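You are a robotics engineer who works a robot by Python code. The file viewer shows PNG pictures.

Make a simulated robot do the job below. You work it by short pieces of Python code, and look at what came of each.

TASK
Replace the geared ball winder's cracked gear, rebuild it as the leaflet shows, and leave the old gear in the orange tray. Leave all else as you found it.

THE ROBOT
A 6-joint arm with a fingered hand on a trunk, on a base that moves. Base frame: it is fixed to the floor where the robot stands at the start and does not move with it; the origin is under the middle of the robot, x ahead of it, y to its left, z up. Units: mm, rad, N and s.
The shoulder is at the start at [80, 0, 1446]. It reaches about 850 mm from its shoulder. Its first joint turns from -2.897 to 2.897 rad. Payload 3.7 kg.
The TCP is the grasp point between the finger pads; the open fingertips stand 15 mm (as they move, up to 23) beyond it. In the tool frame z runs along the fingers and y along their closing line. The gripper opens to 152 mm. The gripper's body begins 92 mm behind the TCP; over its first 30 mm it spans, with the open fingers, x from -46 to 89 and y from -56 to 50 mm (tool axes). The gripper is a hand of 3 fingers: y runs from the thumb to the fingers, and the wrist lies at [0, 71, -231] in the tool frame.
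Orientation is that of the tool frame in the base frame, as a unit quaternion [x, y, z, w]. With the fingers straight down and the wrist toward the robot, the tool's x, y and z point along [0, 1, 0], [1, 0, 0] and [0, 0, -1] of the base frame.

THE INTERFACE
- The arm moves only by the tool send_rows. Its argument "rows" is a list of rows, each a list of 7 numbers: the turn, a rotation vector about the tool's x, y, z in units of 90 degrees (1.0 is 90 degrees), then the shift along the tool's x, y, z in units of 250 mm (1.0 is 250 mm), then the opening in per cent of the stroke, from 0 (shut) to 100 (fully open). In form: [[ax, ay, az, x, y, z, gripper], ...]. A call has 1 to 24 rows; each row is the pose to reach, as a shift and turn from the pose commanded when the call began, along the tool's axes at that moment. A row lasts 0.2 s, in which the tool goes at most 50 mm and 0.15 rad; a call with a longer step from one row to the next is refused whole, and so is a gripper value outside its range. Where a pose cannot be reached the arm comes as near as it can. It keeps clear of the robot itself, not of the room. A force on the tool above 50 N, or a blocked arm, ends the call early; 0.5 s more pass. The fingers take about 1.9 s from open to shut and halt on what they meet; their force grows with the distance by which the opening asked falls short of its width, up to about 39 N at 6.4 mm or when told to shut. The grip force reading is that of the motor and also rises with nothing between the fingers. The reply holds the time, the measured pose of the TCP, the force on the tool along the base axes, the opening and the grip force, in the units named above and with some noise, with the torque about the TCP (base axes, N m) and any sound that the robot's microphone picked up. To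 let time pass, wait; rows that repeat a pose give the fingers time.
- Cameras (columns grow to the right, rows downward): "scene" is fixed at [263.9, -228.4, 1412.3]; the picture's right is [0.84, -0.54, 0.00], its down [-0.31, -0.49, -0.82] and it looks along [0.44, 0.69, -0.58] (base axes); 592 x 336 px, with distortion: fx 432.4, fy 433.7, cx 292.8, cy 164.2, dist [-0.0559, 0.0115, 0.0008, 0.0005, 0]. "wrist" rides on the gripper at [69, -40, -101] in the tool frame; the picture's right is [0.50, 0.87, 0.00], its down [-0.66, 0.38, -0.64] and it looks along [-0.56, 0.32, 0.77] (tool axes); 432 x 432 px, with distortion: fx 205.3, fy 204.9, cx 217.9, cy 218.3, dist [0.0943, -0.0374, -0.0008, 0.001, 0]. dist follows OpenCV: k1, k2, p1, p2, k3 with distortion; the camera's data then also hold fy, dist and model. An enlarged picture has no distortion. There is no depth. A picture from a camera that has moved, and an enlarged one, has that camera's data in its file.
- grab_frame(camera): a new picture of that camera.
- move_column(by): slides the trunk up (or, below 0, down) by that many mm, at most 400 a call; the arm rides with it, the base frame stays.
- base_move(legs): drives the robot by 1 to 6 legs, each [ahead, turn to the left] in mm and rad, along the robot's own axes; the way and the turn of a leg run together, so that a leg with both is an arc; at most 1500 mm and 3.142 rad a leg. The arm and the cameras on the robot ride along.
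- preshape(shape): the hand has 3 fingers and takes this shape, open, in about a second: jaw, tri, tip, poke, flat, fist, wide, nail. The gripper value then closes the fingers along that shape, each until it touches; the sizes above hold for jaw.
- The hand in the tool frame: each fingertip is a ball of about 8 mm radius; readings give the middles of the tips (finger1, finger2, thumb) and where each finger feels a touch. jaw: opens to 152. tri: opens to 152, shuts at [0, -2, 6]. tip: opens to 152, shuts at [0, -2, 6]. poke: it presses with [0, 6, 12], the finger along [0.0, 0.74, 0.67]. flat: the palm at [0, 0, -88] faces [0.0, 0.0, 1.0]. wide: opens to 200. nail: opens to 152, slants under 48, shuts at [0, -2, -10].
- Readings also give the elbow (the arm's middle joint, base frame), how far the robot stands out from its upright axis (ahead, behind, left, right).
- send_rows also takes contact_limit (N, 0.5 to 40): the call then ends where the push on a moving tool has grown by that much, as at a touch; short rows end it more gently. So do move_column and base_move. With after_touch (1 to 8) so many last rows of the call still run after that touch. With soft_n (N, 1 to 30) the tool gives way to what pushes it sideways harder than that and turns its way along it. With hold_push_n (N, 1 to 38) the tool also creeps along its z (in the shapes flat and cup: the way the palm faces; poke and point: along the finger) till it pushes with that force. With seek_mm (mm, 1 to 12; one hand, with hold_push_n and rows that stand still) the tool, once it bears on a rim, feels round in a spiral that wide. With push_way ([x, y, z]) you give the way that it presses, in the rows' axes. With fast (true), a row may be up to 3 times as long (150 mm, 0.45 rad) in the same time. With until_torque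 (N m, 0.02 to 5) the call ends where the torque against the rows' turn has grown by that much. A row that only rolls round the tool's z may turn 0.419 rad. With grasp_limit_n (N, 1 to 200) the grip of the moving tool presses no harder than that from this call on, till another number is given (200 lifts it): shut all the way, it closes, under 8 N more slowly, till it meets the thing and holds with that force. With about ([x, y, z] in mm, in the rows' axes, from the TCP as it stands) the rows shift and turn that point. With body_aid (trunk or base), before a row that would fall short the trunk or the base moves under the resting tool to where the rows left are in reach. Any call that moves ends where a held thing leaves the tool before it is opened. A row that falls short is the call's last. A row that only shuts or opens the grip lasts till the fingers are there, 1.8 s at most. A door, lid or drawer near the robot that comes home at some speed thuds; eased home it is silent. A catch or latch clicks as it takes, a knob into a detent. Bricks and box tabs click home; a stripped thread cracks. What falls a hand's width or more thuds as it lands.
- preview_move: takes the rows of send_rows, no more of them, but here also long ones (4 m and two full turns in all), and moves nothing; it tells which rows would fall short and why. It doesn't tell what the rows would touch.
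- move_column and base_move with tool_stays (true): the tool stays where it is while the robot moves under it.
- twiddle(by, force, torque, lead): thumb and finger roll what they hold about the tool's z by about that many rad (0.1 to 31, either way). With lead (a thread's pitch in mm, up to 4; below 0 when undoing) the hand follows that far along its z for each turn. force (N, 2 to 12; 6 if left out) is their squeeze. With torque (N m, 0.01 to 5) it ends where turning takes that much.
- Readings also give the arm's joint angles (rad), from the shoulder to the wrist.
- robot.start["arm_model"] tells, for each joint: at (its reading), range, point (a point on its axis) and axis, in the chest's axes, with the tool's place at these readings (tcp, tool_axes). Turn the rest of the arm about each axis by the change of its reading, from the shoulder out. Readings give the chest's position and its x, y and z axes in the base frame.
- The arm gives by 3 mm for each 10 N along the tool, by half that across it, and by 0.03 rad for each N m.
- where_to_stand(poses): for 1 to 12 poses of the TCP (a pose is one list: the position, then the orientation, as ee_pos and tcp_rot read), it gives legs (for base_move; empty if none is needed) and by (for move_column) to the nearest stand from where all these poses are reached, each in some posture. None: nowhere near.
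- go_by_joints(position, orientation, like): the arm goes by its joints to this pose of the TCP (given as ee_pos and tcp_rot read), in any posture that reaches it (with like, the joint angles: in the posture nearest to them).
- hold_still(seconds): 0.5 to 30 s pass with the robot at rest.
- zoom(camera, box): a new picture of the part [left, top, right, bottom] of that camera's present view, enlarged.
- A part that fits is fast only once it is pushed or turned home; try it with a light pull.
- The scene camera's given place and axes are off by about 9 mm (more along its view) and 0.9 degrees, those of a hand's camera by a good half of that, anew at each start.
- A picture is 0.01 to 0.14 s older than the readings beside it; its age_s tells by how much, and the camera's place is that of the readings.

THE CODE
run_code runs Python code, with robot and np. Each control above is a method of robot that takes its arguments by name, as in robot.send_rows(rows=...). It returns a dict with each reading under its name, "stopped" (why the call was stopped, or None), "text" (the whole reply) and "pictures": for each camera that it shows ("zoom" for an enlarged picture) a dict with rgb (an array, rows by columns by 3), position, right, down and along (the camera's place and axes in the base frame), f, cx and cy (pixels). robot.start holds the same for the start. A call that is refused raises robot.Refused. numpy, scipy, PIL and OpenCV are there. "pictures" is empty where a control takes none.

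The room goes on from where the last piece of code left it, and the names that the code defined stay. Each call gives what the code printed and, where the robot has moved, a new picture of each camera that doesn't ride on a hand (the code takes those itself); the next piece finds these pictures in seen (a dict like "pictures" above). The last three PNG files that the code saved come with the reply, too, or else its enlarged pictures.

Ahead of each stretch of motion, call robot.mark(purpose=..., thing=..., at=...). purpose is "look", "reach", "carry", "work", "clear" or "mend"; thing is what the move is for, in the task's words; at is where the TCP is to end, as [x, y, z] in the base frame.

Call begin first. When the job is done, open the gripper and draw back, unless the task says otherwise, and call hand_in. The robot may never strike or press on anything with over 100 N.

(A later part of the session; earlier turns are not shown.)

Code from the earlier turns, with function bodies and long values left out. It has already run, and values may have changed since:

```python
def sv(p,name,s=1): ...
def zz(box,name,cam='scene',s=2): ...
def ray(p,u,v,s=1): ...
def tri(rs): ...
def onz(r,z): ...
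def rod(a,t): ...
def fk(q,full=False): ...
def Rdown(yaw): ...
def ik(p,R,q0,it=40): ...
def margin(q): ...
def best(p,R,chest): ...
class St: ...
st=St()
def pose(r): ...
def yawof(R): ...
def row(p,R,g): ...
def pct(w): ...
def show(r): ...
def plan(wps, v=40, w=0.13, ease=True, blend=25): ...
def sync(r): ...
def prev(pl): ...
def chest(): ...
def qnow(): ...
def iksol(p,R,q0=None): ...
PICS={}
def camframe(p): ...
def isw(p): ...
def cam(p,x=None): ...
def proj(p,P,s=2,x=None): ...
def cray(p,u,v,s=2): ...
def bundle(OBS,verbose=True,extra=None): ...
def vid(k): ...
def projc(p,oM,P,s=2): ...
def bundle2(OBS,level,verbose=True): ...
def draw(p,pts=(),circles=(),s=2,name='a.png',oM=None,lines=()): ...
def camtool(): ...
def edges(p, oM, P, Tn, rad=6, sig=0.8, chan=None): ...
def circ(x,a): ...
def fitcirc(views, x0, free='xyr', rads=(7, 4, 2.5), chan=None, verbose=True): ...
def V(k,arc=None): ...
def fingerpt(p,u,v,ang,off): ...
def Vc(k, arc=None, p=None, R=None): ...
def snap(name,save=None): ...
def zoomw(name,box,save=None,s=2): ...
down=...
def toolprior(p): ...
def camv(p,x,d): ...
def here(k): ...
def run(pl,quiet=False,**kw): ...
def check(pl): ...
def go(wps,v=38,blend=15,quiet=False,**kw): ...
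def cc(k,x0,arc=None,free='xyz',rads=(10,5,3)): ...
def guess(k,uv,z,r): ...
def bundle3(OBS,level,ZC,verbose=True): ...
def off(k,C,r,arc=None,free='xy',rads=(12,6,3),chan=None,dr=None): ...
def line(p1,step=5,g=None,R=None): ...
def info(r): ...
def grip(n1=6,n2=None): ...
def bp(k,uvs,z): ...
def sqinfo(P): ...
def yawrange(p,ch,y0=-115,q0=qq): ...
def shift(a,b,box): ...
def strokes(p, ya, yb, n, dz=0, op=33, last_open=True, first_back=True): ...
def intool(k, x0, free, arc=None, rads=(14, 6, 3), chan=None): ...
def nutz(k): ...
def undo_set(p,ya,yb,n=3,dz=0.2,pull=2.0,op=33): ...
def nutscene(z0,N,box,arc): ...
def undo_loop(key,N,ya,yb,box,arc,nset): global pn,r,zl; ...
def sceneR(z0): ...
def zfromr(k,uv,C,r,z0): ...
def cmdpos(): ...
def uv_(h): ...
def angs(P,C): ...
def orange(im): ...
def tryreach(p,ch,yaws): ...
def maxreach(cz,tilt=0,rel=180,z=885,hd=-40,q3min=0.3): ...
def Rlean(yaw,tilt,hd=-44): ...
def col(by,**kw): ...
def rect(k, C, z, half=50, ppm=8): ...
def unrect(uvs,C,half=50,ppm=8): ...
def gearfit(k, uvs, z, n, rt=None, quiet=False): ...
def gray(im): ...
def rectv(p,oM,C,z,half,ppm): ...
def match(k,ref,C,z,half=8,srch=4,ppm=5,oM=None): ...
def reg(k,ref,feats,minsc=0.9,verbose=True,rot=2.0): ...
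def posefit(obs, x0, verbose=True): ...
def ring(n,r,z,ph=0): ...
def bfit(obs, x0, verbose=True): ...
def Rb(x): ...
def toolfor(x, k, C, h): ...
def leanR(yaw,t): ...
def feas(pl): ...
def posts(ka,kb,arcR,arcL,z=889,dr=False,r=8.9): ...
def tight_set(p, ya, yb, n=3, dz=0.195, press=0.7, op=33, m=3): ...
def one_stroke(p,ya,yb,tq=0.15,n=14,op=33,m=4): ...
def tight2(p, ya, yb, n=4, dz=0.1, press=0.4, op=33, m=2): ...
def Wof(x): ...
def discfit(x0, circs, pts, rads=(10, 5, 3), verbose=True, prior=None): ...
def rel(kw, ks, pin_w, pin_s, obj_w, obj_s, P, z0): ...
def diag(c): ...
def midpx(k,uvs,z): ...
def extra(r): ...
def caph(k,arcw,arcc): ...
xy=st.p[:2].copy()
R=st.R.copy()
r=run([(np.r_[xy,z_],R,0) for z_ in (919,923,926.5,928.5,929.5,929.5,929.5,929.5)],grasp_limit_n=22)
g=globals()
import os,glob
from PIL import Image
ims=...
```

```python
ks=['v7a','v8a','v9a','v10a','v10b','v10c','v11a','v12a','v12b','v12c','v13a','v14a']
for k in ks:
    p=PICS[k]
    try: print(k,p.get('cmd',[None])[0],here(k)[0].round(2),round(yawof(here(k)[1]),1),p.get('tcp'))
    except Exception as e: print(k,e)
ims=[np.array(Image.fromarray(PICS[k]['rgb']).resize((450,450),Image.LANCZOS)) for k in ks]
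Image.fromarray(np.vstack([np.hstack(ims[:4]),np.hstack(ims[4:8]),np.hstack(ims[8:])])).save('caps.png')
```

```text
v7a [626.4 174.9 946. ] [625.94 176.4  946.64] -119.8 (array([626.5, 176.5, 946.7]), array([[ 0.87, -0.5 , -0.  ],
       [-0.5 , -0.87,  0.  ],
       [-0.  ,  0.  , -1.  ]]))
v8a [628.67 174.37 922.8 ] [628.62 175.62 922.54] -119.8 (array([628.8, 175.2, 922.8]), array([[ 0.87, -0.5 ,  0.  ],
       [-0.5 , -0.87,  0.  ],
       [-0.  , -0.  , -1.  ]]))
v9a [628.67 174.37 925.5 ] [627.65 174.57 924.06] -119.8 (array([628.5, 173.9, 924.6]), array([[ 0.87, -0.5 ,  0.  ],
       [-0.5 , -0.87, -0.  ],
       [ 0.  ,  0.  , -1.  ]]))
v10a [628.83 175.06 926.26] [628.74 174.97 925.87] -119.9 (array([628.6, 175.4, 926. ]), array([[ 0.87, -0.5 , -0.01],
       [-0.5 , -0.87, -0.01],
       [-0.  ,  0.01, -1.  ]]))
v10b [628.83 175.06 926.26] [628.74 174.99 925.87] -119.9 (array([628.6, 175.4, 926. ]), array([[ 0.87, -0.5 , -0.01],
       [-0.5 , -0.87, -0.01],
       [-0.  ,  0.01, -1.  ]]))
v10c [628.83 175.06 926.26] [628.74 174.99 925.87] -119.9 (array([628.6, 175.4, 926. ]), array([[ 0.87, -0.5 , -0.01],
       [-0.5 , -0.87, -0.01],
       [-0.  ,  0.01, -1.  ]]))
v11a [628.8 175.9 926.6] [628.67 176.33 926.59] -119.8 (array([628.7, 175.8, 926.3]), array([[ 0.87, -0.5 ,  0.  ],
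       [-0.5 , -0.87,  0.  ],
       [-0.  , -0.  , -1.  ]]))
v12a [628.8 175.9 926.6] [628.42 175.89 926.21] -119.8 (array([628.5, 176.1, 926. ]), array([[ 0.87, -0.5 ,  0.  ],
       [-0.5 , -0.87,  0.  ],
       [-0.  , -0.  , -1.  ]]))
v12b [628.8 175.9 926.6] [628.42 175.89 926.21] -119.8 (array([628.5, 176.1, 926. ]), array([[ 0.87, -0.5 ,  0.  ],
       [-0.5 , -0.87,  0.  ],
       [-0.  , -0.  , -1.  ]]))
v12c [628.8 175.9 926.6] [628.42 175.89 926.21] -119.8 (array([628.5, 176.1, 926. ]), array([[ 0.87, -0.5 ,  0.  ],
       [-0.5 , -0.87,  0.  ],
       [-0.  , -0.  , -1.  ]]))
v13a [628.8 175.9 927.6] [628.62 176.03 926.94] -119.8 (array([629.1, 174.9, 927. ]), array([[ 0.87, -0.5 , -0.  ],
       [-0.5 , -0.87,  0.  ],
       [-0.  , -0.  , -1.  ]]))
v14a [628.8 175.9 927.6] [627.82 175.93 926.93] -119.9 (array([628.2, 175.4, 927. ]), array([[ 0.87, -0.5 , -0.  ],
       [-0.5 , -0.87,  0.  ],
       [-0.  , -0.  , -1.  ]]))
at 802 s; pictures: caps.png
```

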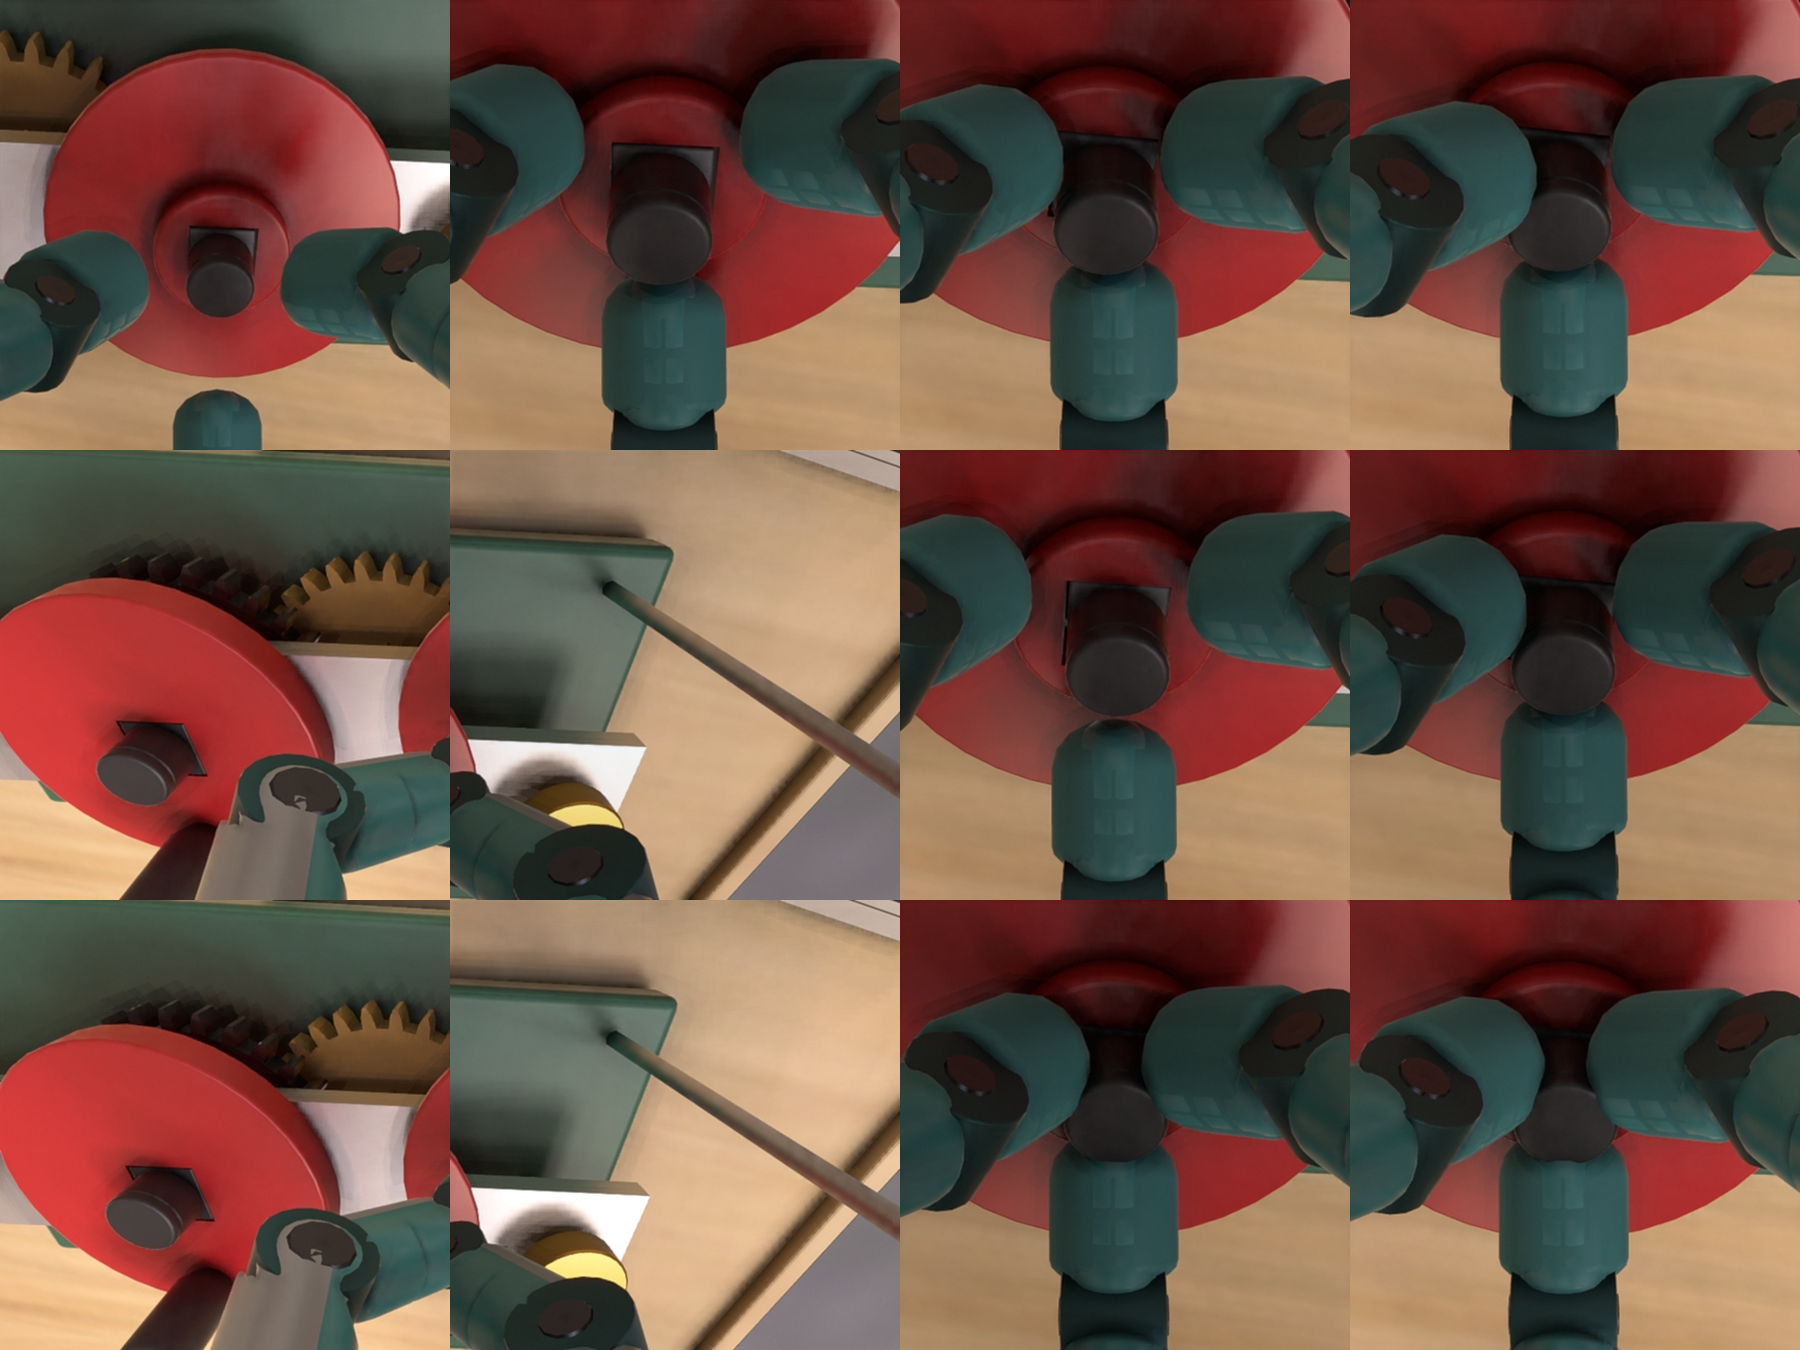

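```python
import cv2
def rect(k,C,heading,half=16,n=640,z=None):
    # resample picture onto a vertical plane through C, facing the camera heading
    p,oM,_=V(k)
    a=np.radians(heading);u=np.array([-np.sin(a),np.cos(a),0]);d=np.array([np.cos(a),np.sin(a),0])
    s=np.linspace(-half,half,n);S,Z=np.meshgrid(s,-s)
    P=np.array(C)[None,None]+S[...,None]*u+Z[...,None]*np.array([0,0,1.])
    uv=projc(p,oM,P.reshape(-1,3),1).reshape(n,n,2).astype(np.float32)
    im=cv2.remap(p['rgb'],uv[...,0],uv[...,1],cv2.INTER_CUBIC).astype(float)
    return im
out=[]
for k,cor in (('v17a',(426,220)),('k7a',(384,440)),('k8a',(380,413))):
    c=bp(k,[cor],910.2)[0]; print(k,c)
    h=yawof(here(k)[1])+120
    # wheel centre from its hole's corner
    ch=np.arctan2(c[1]-281,c[0]-633.5); C=c[:2]-11.3*np.array([np.cos(ch),np.sin(ch)]); print(C,np.degrees(ch))
    a=np.radians(h); C3=np.r_[C+7.85*np.array([np.cos(a),np.sin(a)]),917]
    im=rect(k,C3,h); im=np.clip((im/im[150:560,280:360].mean()*0.35),0,1)**0.7*255
    im=im.astype(np.uint8)
    for zz_ in (910.2,912,920,923.6):
        y=int(round((16-(zz_-917))/32*639)); im[y,:270]=(255,255,0); im[y,370:]=(255,255,0)
    out.append(im)
Image.fromarray(np.hstack(out)).save('gap.png')
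```

```text
v17a [641.89 288.91 910.2 ]
[633.67 281.16] 43.32825828655193
k7a [639.93 289.56 910.2 ]
[633.14 280.52] 53.08990554423995
k8a [640.46 290.43 910.2 ]
[633.75 281.34] 53.59644809793067
at 802 s; pictures: gap.png
```

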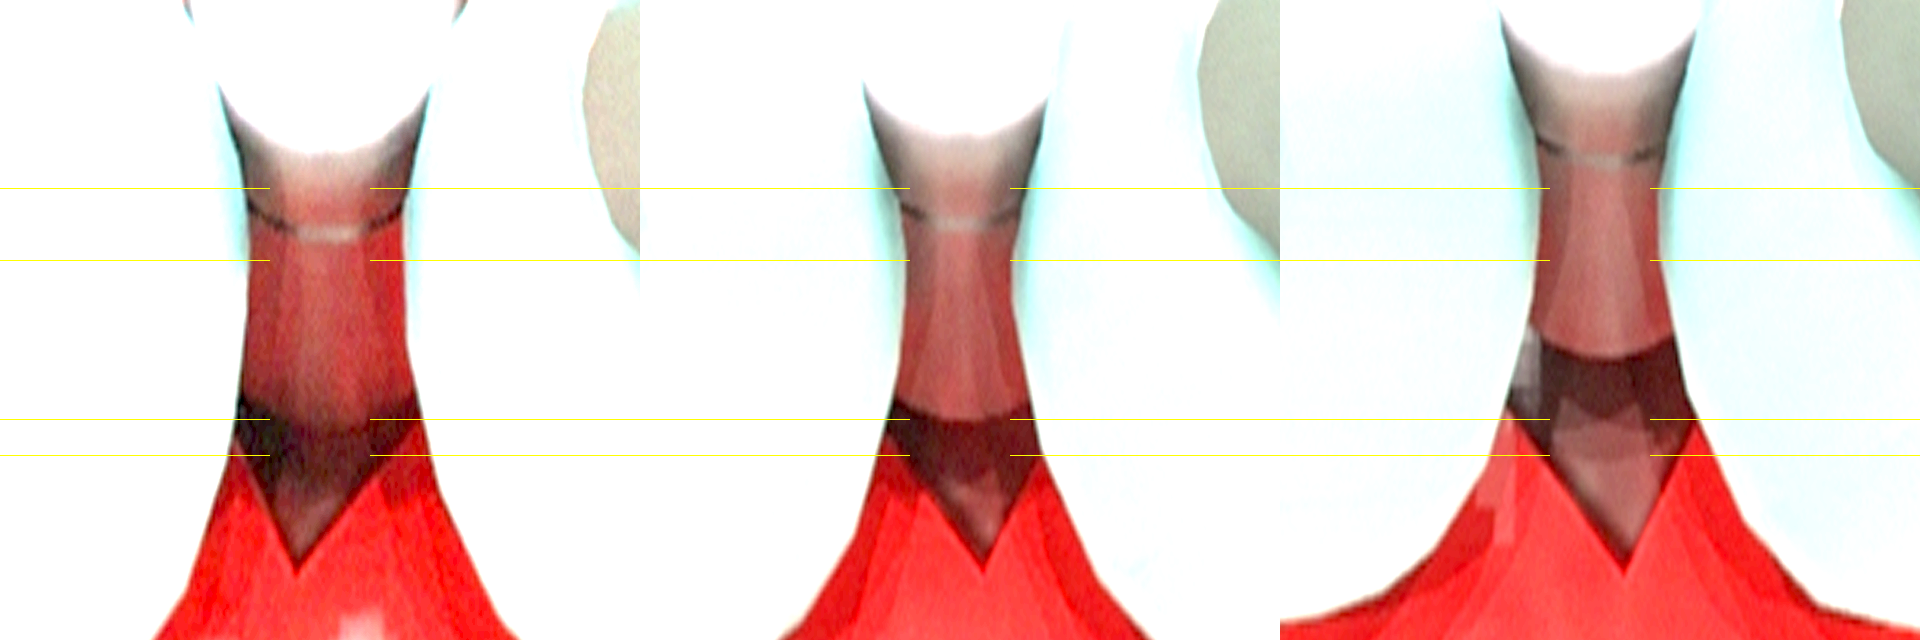

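```python
robot.mark(purpose='mend',thing='black cap on the crank pin',at=[634.0,280.0,929.3])
p=np.array([634.0,280.0,929.3])
r=run([(p,R,pct(20))],grasp_limit_n=6); info(r); extra(r)
z=zoomw('k9a',[175,140,265,230],'k9a.png')
def gap(k,cor,C0=(633.5,281),rc=11.3,name=None):
    c=bp(k,[cor],910.2)[0]
    h=yawof(here(k)[1])+120
    ch=np.arctan2(c[1]-C0[1],c[0]-C0[0]); C=c[:2]-rc*np.array([np.cos(ch),np.sin(ch)])
    a=np.radians(h); C3=np.r_[C+7.85*np.array([np.cos(a),np.sin(a)]),917]
    im=rect(k,C3,h); im=np.clip((im/im[150:560,280:360].mean()*0.35),0,1)**0.7*255
    im=im.astype(np.uint8)
    for y in (235,430): im[y,:290]=(255,255,0); im[y,350:]=(255,255,0)
    if name: Image.fromarray(im).save(name)
    return im
```

```text
t 803.1 p [634.2 280.3 929.2] yaw -72.1 tilt [ 0.26 -0.19] F [0.2, -0.4, 0.4] T [-0.02, -0.03, -0.02] w 21.1 gf 0.2 stop: None
tips [[13.4, 8.5, 5.5], [-12.1, 6.6, 5.0], [0.8, -15.0, 4.6]] touch [[7.7, 3.8, 3.2], [-6.6, 1.3, 3.5], [-0.2, -8.8, 4.2]] meanF None 
[]
at 803 s; pictures: scene, k9a.png
```

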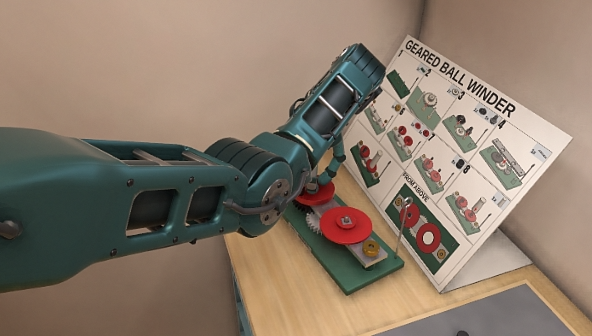

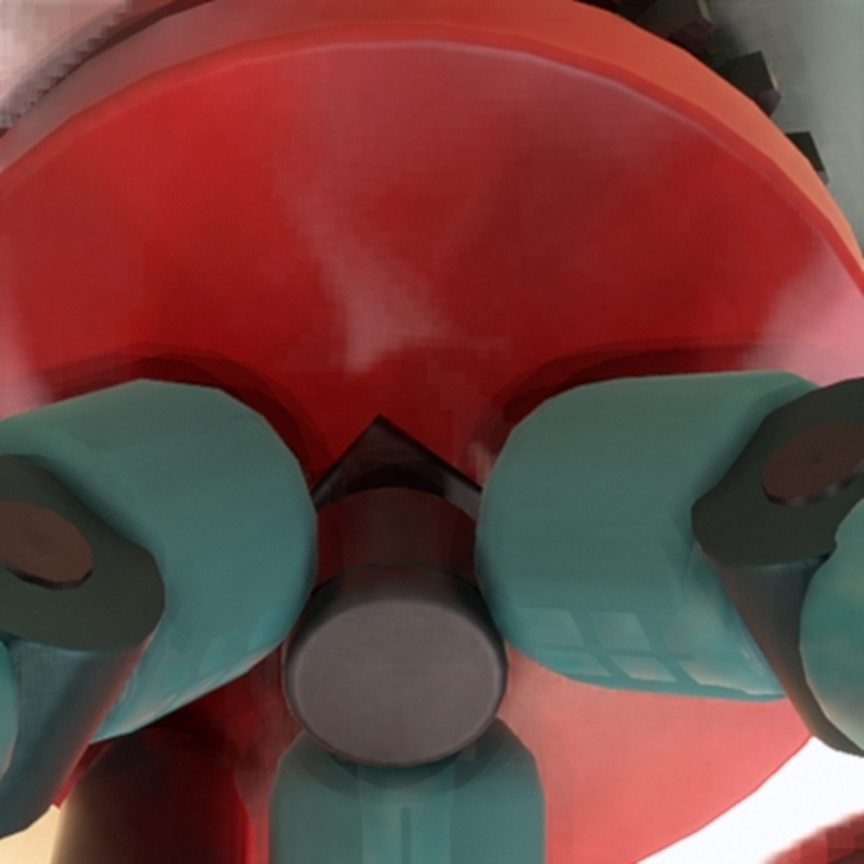

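```python
r=run([(p,R,pct(25))],grasp_limit_n=6); info(r); extra(r)
z=zoomw('k10a',[175,140,265,230],'k10a.png')
_=gap('k10a',(380,415),name='gap.png')
```

```text
t 804.0 p [634.2 280.4 929.2] yaw -72.1 tilt [ 0.26 -0.19] F [0.2, -0.2, 0.4] T [-0.01, 0.01, 0.02] w 24.4 gf 0.0 stop: None
tips [[15.5, 9.7, 6.5], [-15.7, 9.6, 5.0], [0.6, -19.4, 5.3]] touch None meanF [-0.15, -0.03, 0.27] 
['mean force: [-0.15, -0.03, 0.27]']
at 804 s; pictures: scene, k10a.png, gap.png
```

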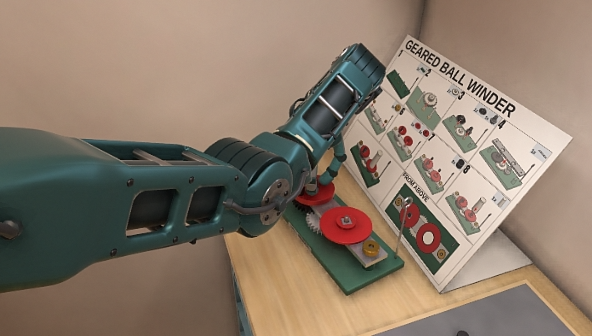

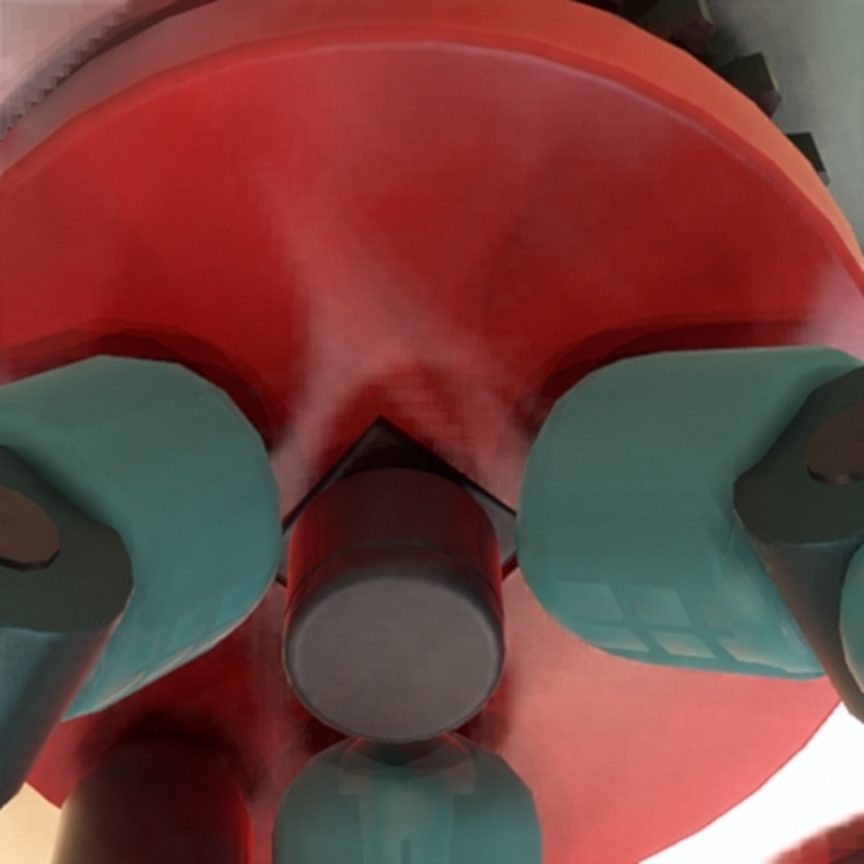

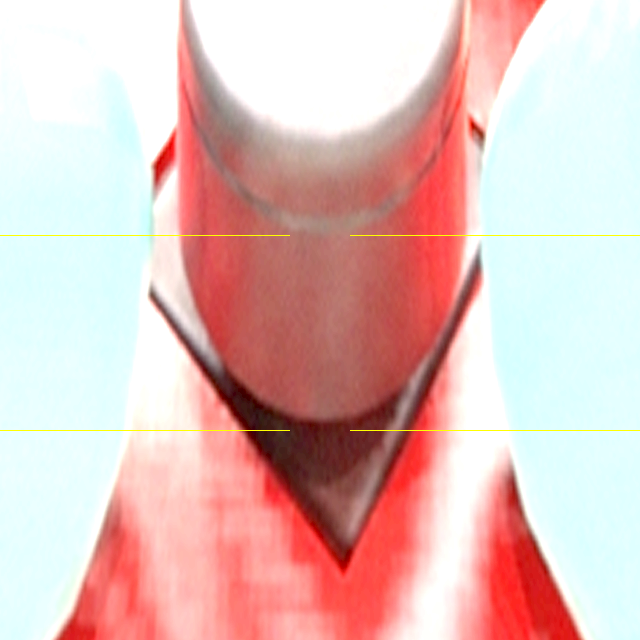

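```python
p=np.array([634.0,280.3,929.0])
r=run([(p,R,0)]*1,grasp_limit_n=6); info(r); extra(r)
r=run([(p,R,0)]*3,grasp_limit_n=18); info(r); extra(r)
z=zoomw('k11a',[175,140,265,230],'k11a.png')
```

```text
t 805.3 p [635.  280.8 927.6] yaw -72.1 tilt [ 0.26 -0.19] F [0.9, -0.4, -1.0] T [0.0, 0.0, 0.0] w 11.6 gf 5.8 stop: None
tips [[11.3, 7.1, 6.1], [-12.1, 6.6, 5.8], [-0.3, -14.3, 5.5]] touch [[5.4, 3.0, 6.6], [-8.5, 2.2, 5.1], [-0.2, -8.4, 4.9]] meanF None 
[]
t 806.0 p [635.2 280.8 927.5] yaw -72.1 tilt [ 0.26 -0.19] F [2.8, 0.8, -0.2] T [0.0, -0.01, -0.01] w 12.6 gf 18.1 stop: None
tips [[9.8, 5.6, 4.6], [-12.7, 6.7, 5.0], [0.0, -13.1, 5.6]] touch [[6.0, 4.2, 5.2], [-8.5, 4.1, 5.3], [0.2, -8.2, 5.0]] meanF [0.64, -0.05, -0.19] 
['mean force: [0.64, -0.05, -0.19]']
at 806 s; pictures: scene, k11a.png
```

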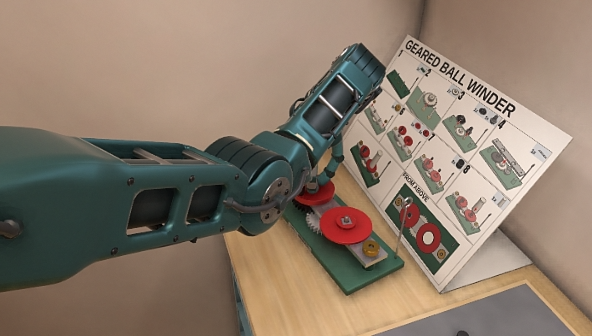

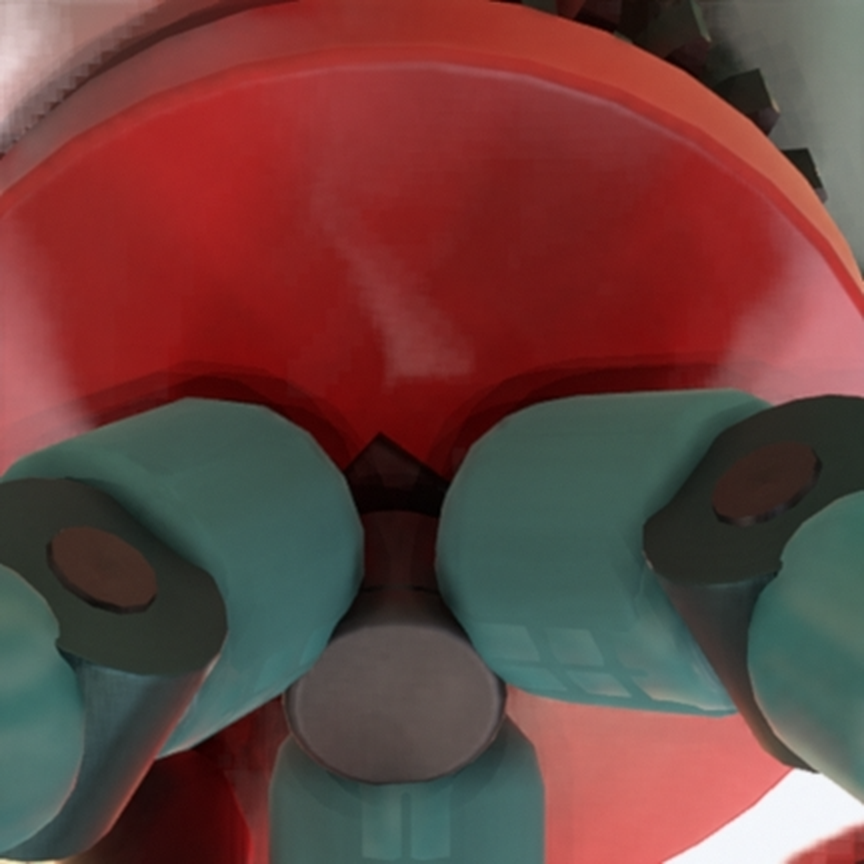

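```python
robot.mark(purpose='work',thing='black cap on the crank pin (press home)',at=[633.8,280.6,939.0])
xy=np.array([633.8,280.6])
r=run([(p,R,pct(25))],grasp_limit_n=25,quiet=True)
r=run([(np.r_[xy,935],R,pct(25)),(np.r_[xy,944],R,pct(25)),(np.r_[xy,947],R,pct(12)),(np.r_[xy,947],R,0),(np.r_[xy,947],R,0)],grasp_limit_n=25); info(r); extra(r)
z=zoomw('k12a',[175,140,265,230],'k12a.png')
```

```text
t 809.3 p [633.7 280.3 946. ] yaw -72.1 tilt [ 0.26 -0.19] F [-0.7, 0.2, -0.3] T [0.0, 0.01, -0.01] w 0.0 gf 25.2 stop: None
tips [[5.9, 3.2, 6.0], [-5.5, 3.3, 5.7], [0.9, -6.7, 5.8]] touch None meanF [0.16, 0.1, 0.03] 
['mean force: [0.16, 0.1, 0.03]']
at 809 s; pictures: scene, k12a.png
```

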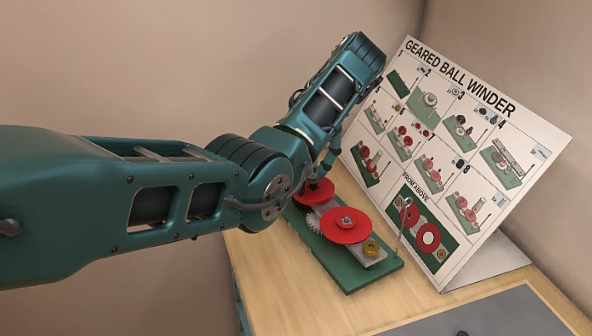

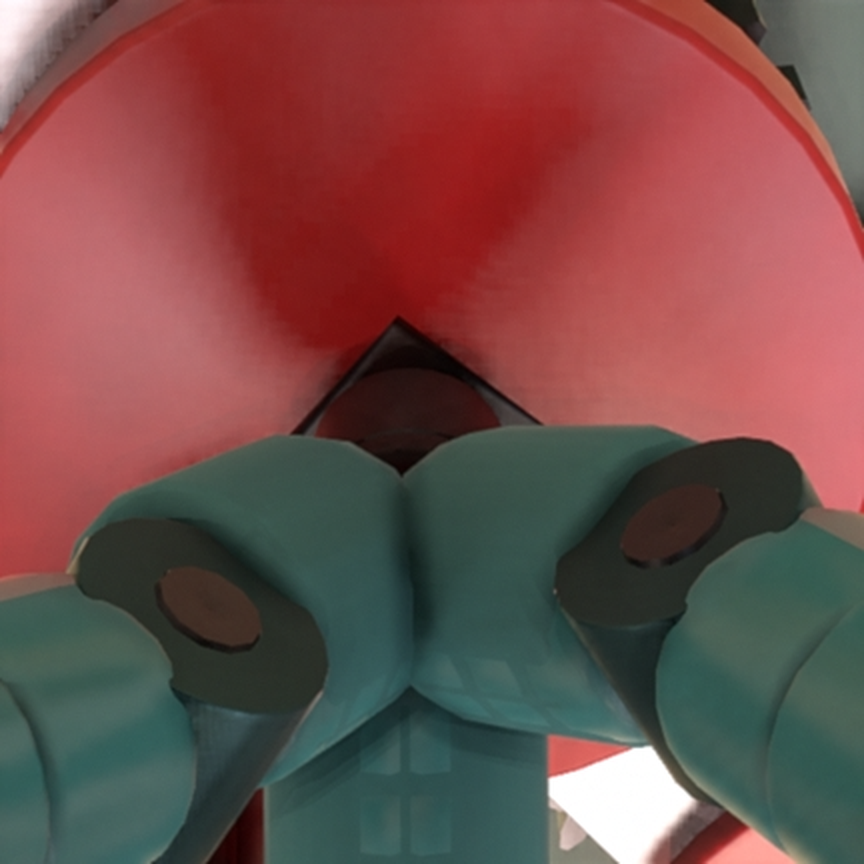

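```python
r=down(934,step=2,limit=3,grasp_limit_n=25); info(r); extra(r); print(st.p)
z=zoomw('k13a',[175,140,265,230],'k13a.png')
```

```text
t 810.7 p [635.1 280.3 941.7] yaw -72.1 tilt [ 0.17 -0.32] F [-0.1, 0.4, 0.3] T [-0.04, 0.0, 0.0] w 0.0 gf 24.7 stop: stopped in row 5: the force on the tool changed by as much as was asked; the commanded pose now lies on the row's line, as far along as the tool got
tips [[5.9, 3.2, 6.0], [-4.8, 3.2, 6.6], [0.9, -6.7, 5.8]] touch None meanF None 
["stopped in row 5: the force on the tool changed by as much as was asked; the commanded pose now lies on the row's line, as far along as the tool got"]
[633.8 280.6 941.7]
at 811 s; pictures: scene, k13a.png
```

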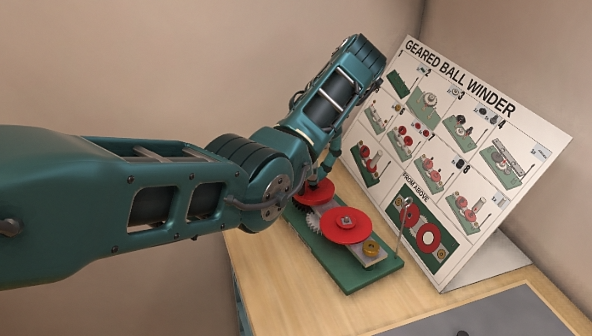

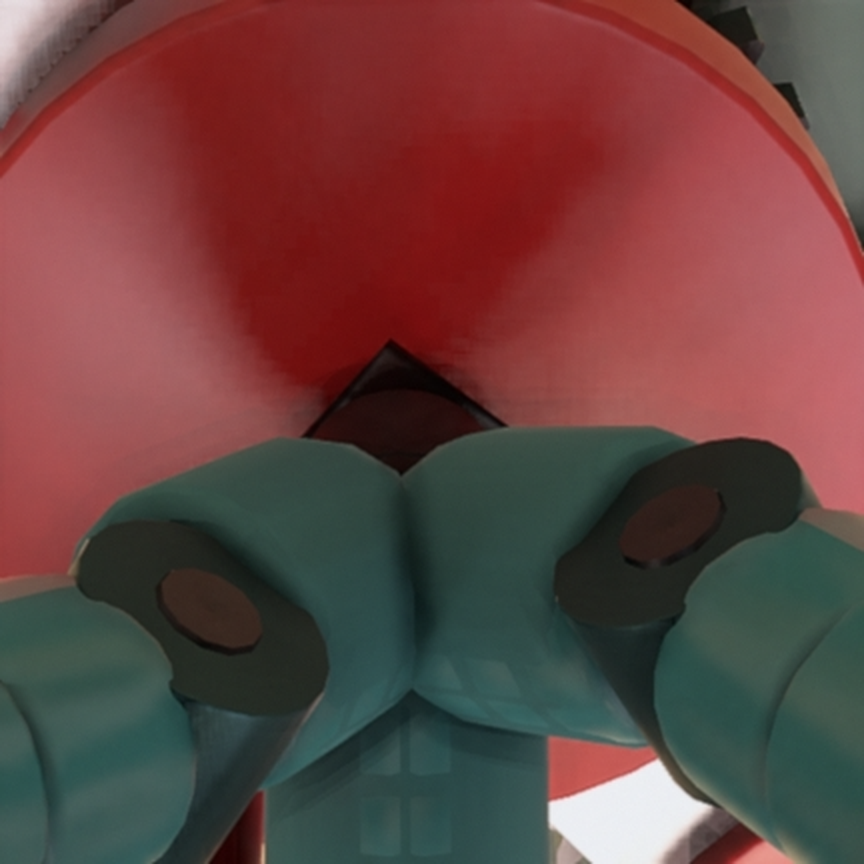

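```python
r=run([(np.r_[xy,z_],R,0) for z_ in (940,938,936,934,932,930.5,930.5,930.5)],grasp_limit_n=25); info(r); extra(r)
z=zoomw('k14a',[175,140,265,230],'k14a.png')
```

```text
t 812.4 p [634.5 279.6 939.9] yaw -72.2 tilt [0.57 0.09] F [-0.3, -1.4, 16.9] T [-0.01, 0.06, 0.0] w 0.0 gf 24.7 stop: None
tips [[4.3, 2.8, 6.2], [-4.8, 3.2, 6.6], [0.9, -6.7, 5.8]] touch None meanF [-0.7, -1.23, 16.61] 
['mean force: [-0.7, -1.23, 16.61]', 'heard: snap']
at 812 s; pictures: scene, k14a.png
```

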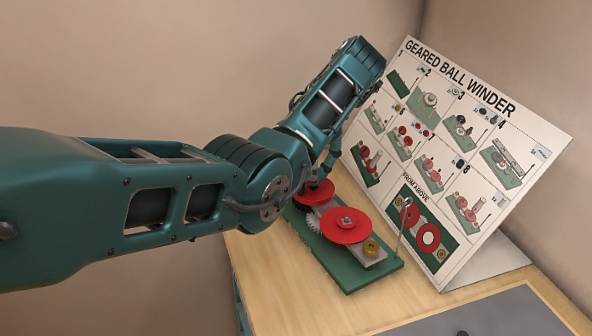

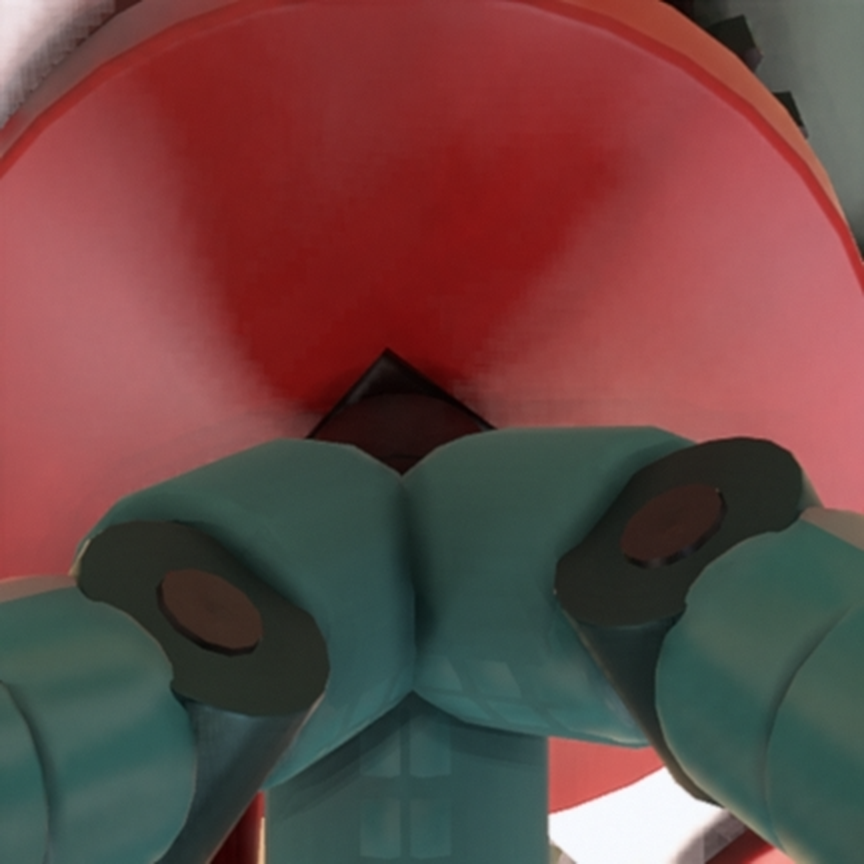

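```python
robot.mark(purpose='work',thing='black cap on the crank pin (light pull)',at=[633.8,280.6,930.0])
r=run([(np.r_[xy,937],R,0),(np.r_[xy,944],R,0),(np.r_[xy,945],R,pct(13)),(np.r_[xy,944],R,pct(26)),(np.r_[xy,942],R,pct(26)),(np.r_[xy,936],R,pct(26)),(np.r_[xy,931],R,pct(26)),(np.r_[xy,929.5],R,pct(26)),(np.r_[xy,929.5],R,0)],grasp_limit_n=6); info(r); extra(r)
r=run([(np.r_[xy,930.5],R,0)]+[(np.r_[xy,931],R,0)]*3,grasp_limit_n=6); info(r); extra(r)
z=zoomw('k15a',[175,140,265,230],'k15a.png')
```

```text
t 815.4 p [633.6 279.7 929.2] yaw -72.1 tilt [ 0.26 -0.19] F [-0.6, 0.3, -0.2] T [0.03, 0.01, 0.01] w 11.1 gf 4.3 stop: None
tips [[11.6, 6.8, 5.3], [-11.8, 6.6, 6.2], [-0.4, -14.9, 5.9]] touch [[6.9, 3.5, 6.0], [-6.9, 3.1, 5.9], [0.9, -8.2, 5.5]] meanF None 
[]
t 816.5 p [633.8 280.  929.6] yaw -72.1 tilt [ 0.17 -0.32] F [-0.5, -0.6, -1.8] T [0.01, -0.01, 0.0] w 11.8 gf 5.6 stop: None
tips [[11.6, 6.8, 5.3], [-11.8, 6.6, 6.2], [-0.4, -14.9, 5.9]] touch [[7.4, 4.9, 6.2], [-7.5, 3.9, 5.4], [0.4, -8.4, 5.8]] meanF [-0.44, 0.15, -1.77] 
['mean force: [-0.44, 0.15, -1.77]']
at 817 s; pictures: scene, k15a.png
```

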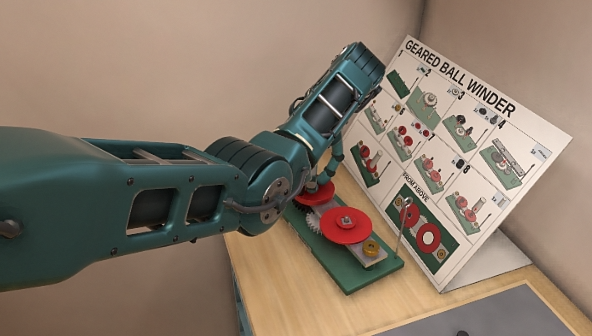

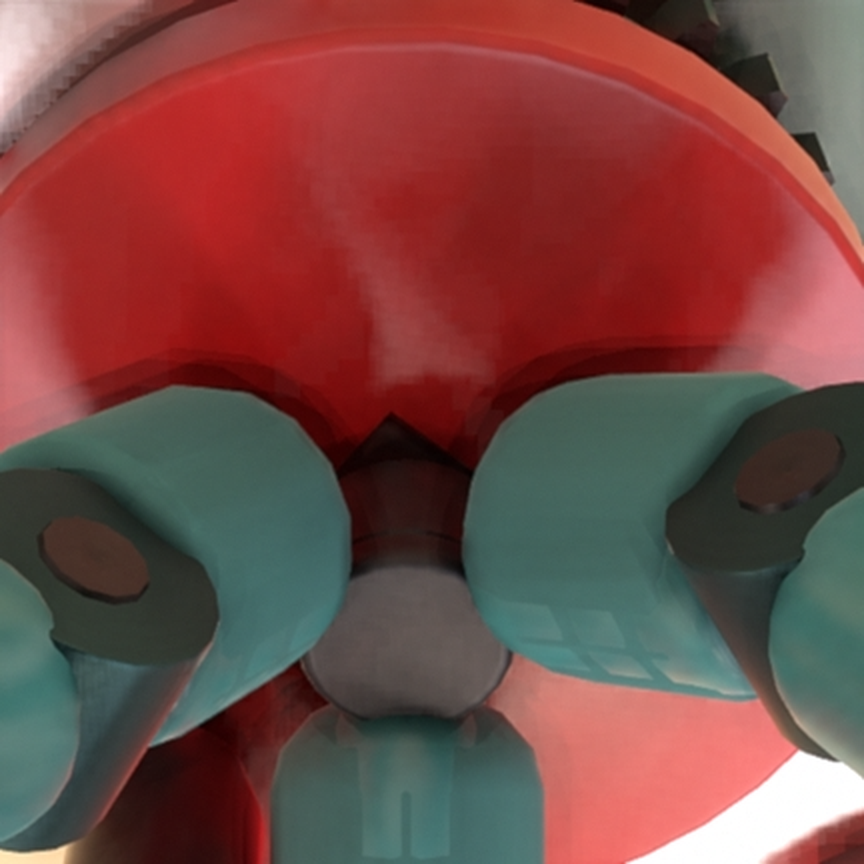

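```python
Image.fromarray(gap('k15a',(392,413))).save('gap.png')
pl=plan([(np.r_[xy,972],-72,pct(25)),((590,190,978),-100,pct(25)),((585,80,975),-125,pct(25)),((625,-30,945),-136,pct(25)),((651.4,-64.9,915),-136,pct(25)),((651.4,-64.9,893),-136,pct(25))],v=38,blend=15)
print(len(pl)); print(feas(pl))
```

```text
15
[0.24, 0.17, 0.15, 0.13, 0.12, 0.11, 0.11, 0.11, 0.11, 0.14, 0.18, 0.22, 0.28, 0.36, 0.41]
at 817 s; pictures: gap.png
```

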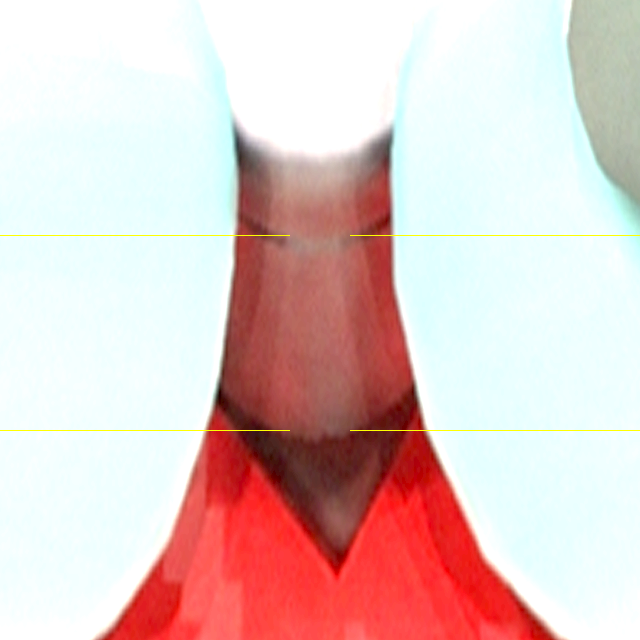

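```python
robot.mark(purpose='clear',thing='black cap on the crank pin',at=[633.8,280.6,965])
r=run([(np.r_[xy,930.5],R,pct(25))],grasp_limit_n=6,quiet=True); extra(r)
robot.mark(purpose='reach',thing='second black cap',at=[651.4,-64.9,873.2])
r=go([(np.r_[xy,974],-72,pct(25)),((590,190,978),-100,pct(25)),((585,90,975),-122,pct(25)),((592,5,962),-136,pct(25)),((651.4,-64.9,918),-136,pct(25)),((651.4,-64.9,893),-136,pct(25))],grasp_limit_n=6); extra(r)
z=zoomw('j1a',[175,140,265,230],'j1a.png')
print(here('j1a')[0])
```

```text
[]
t 821.3 p [651.5 -65.6 894.7] yaw -136.2 tilt [ 0.02 -0.26] F [-0.3, -0.2, 0.0] T [0.04, -0.03, -0.01] w 23.7 gf 0.0 stop: None
[]
[651.54 -65.35 894.61]
at 821 s; pictures: scene, j1a.png
```

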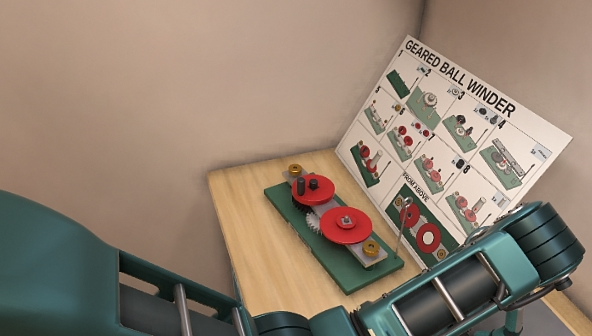

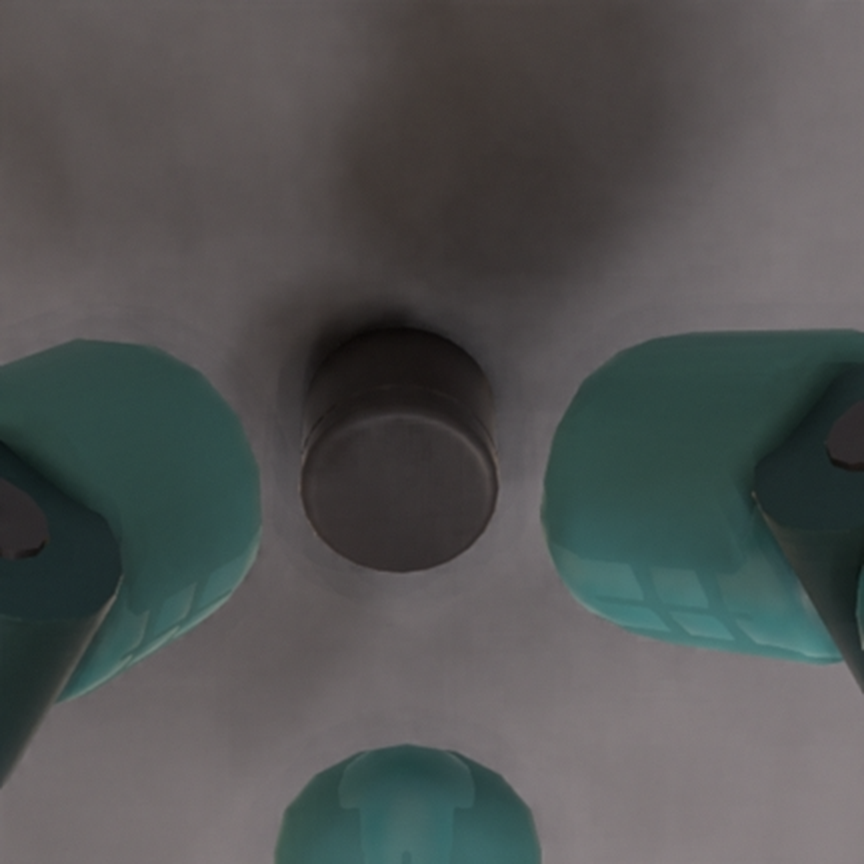

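```python
for k,C in (('j1a',(651.4,-64.9)),('k1a',(601.4,-50.1))):
    h=yawof(here(k)[1])+120
    a=fitcirc([V(k,[(h+100,h+260)])],[*C,867.6,7.84],'xy',rads=(16,6,3))
    b=fitcirc([V(k,[(h-70,h+70)])],[*C,855.9,7.84],'xy',rads=(16,6,3))
    print(k,here(k)[0],PICS[k]['cmd'][0])
    draw(PICS[k],circles=[(a[:3],a[3]),(b[:3],b[3])],oM=V(k)[1],name='d_'+k+'.png')
```

```text
circle [651.32 -64.46 867.6    7.84] n 40 med 0.07
circle [652.17 -64.59 855.9    7.84] n 31 med 0.34
j1a [651.54 -65.35 894.61] [651.4 -64.9 893. ]
circle [599.53 -51.35 867.6    7.84] n 40 med 0.13
circle [600.76 -51.48 855.9    7.84] n 28 med 0.91
k1a [599.41 -52.04 892.06] [600.7 -50.8 892. ]
at 821 s; pictures: d_j1a.png, d_k1a.png
```

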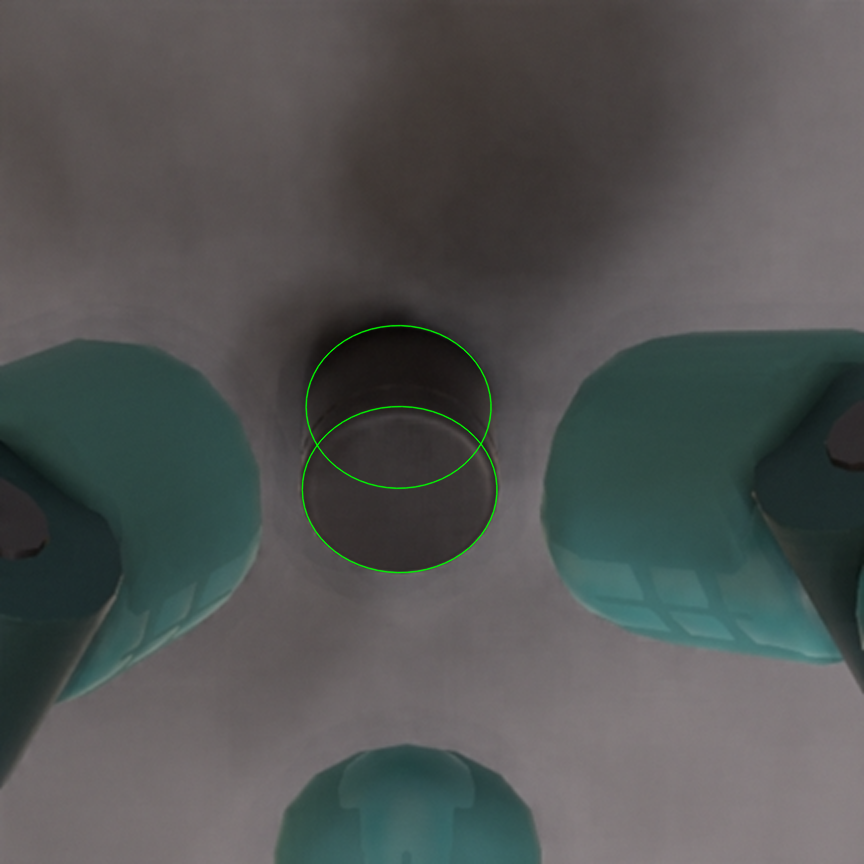

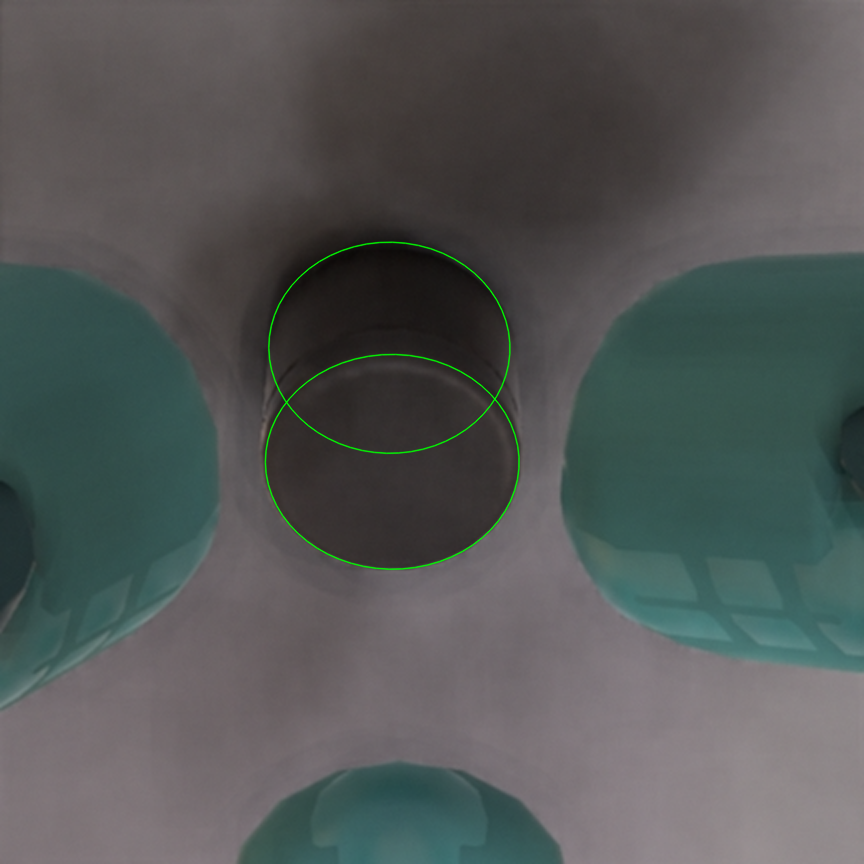

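```python
R=Rdown(-136); p=np.array([651.6,-64.1,872.6])
r=run([(np.r_[p[:2],z_],R,pct(25)) for z_ in (885,877,873.5,872.6)]+[(p,R,0)],grasp_limit_n=6); info(r); extra(r)
r=run([(p,R,0)]*2,grasp_limit_n=16); info(r); extra(r)
z=zoomw('j2a',[175,140,265,230],'j2a.png')
```

```text
t 823.1 p [650.4 -65.2 874.3] yaw -136.2 tilt [ 0.12 -0.3 ] F [0.2, -1.3, 1.9] T [-0.02, 0.01, 0.01] w 8.5 gf 6.4 stop: None
tips [[14.1, 8.4, 6.4], [-12.7, 7.2, 7.8], [-0.4, -14.1, 7.2]] touch [[9.6, 6.3, 10.2], [-5.0, 5.4, 6.9], [1.1, -6.8, 5.5]] meanF None 
[]
t 823.7 p [650.7 -63.7 872.8] yaw -136.2 tilt [ 0.06 -0.15] F [-0.3, -0.6, 0.8] T [-0.02, -0.02, 0.03] w 11.1 gf 15.9 stop: None
tips [[12.1, 6.9, 5.9], [-11.1, 5.5, 5.2], [0.3, -12.3, 5.5]] touch [[8.1, 3.6, 5.7], [-5.0, 5.2, 4.1], [0.7, -7.0, 5.4]] meanF [-0.12, 0.13, 0.14] 
['mean force: [-0.12, 0.13, 0.14]']
at 824 s; pictures: scene, j2a.png
```

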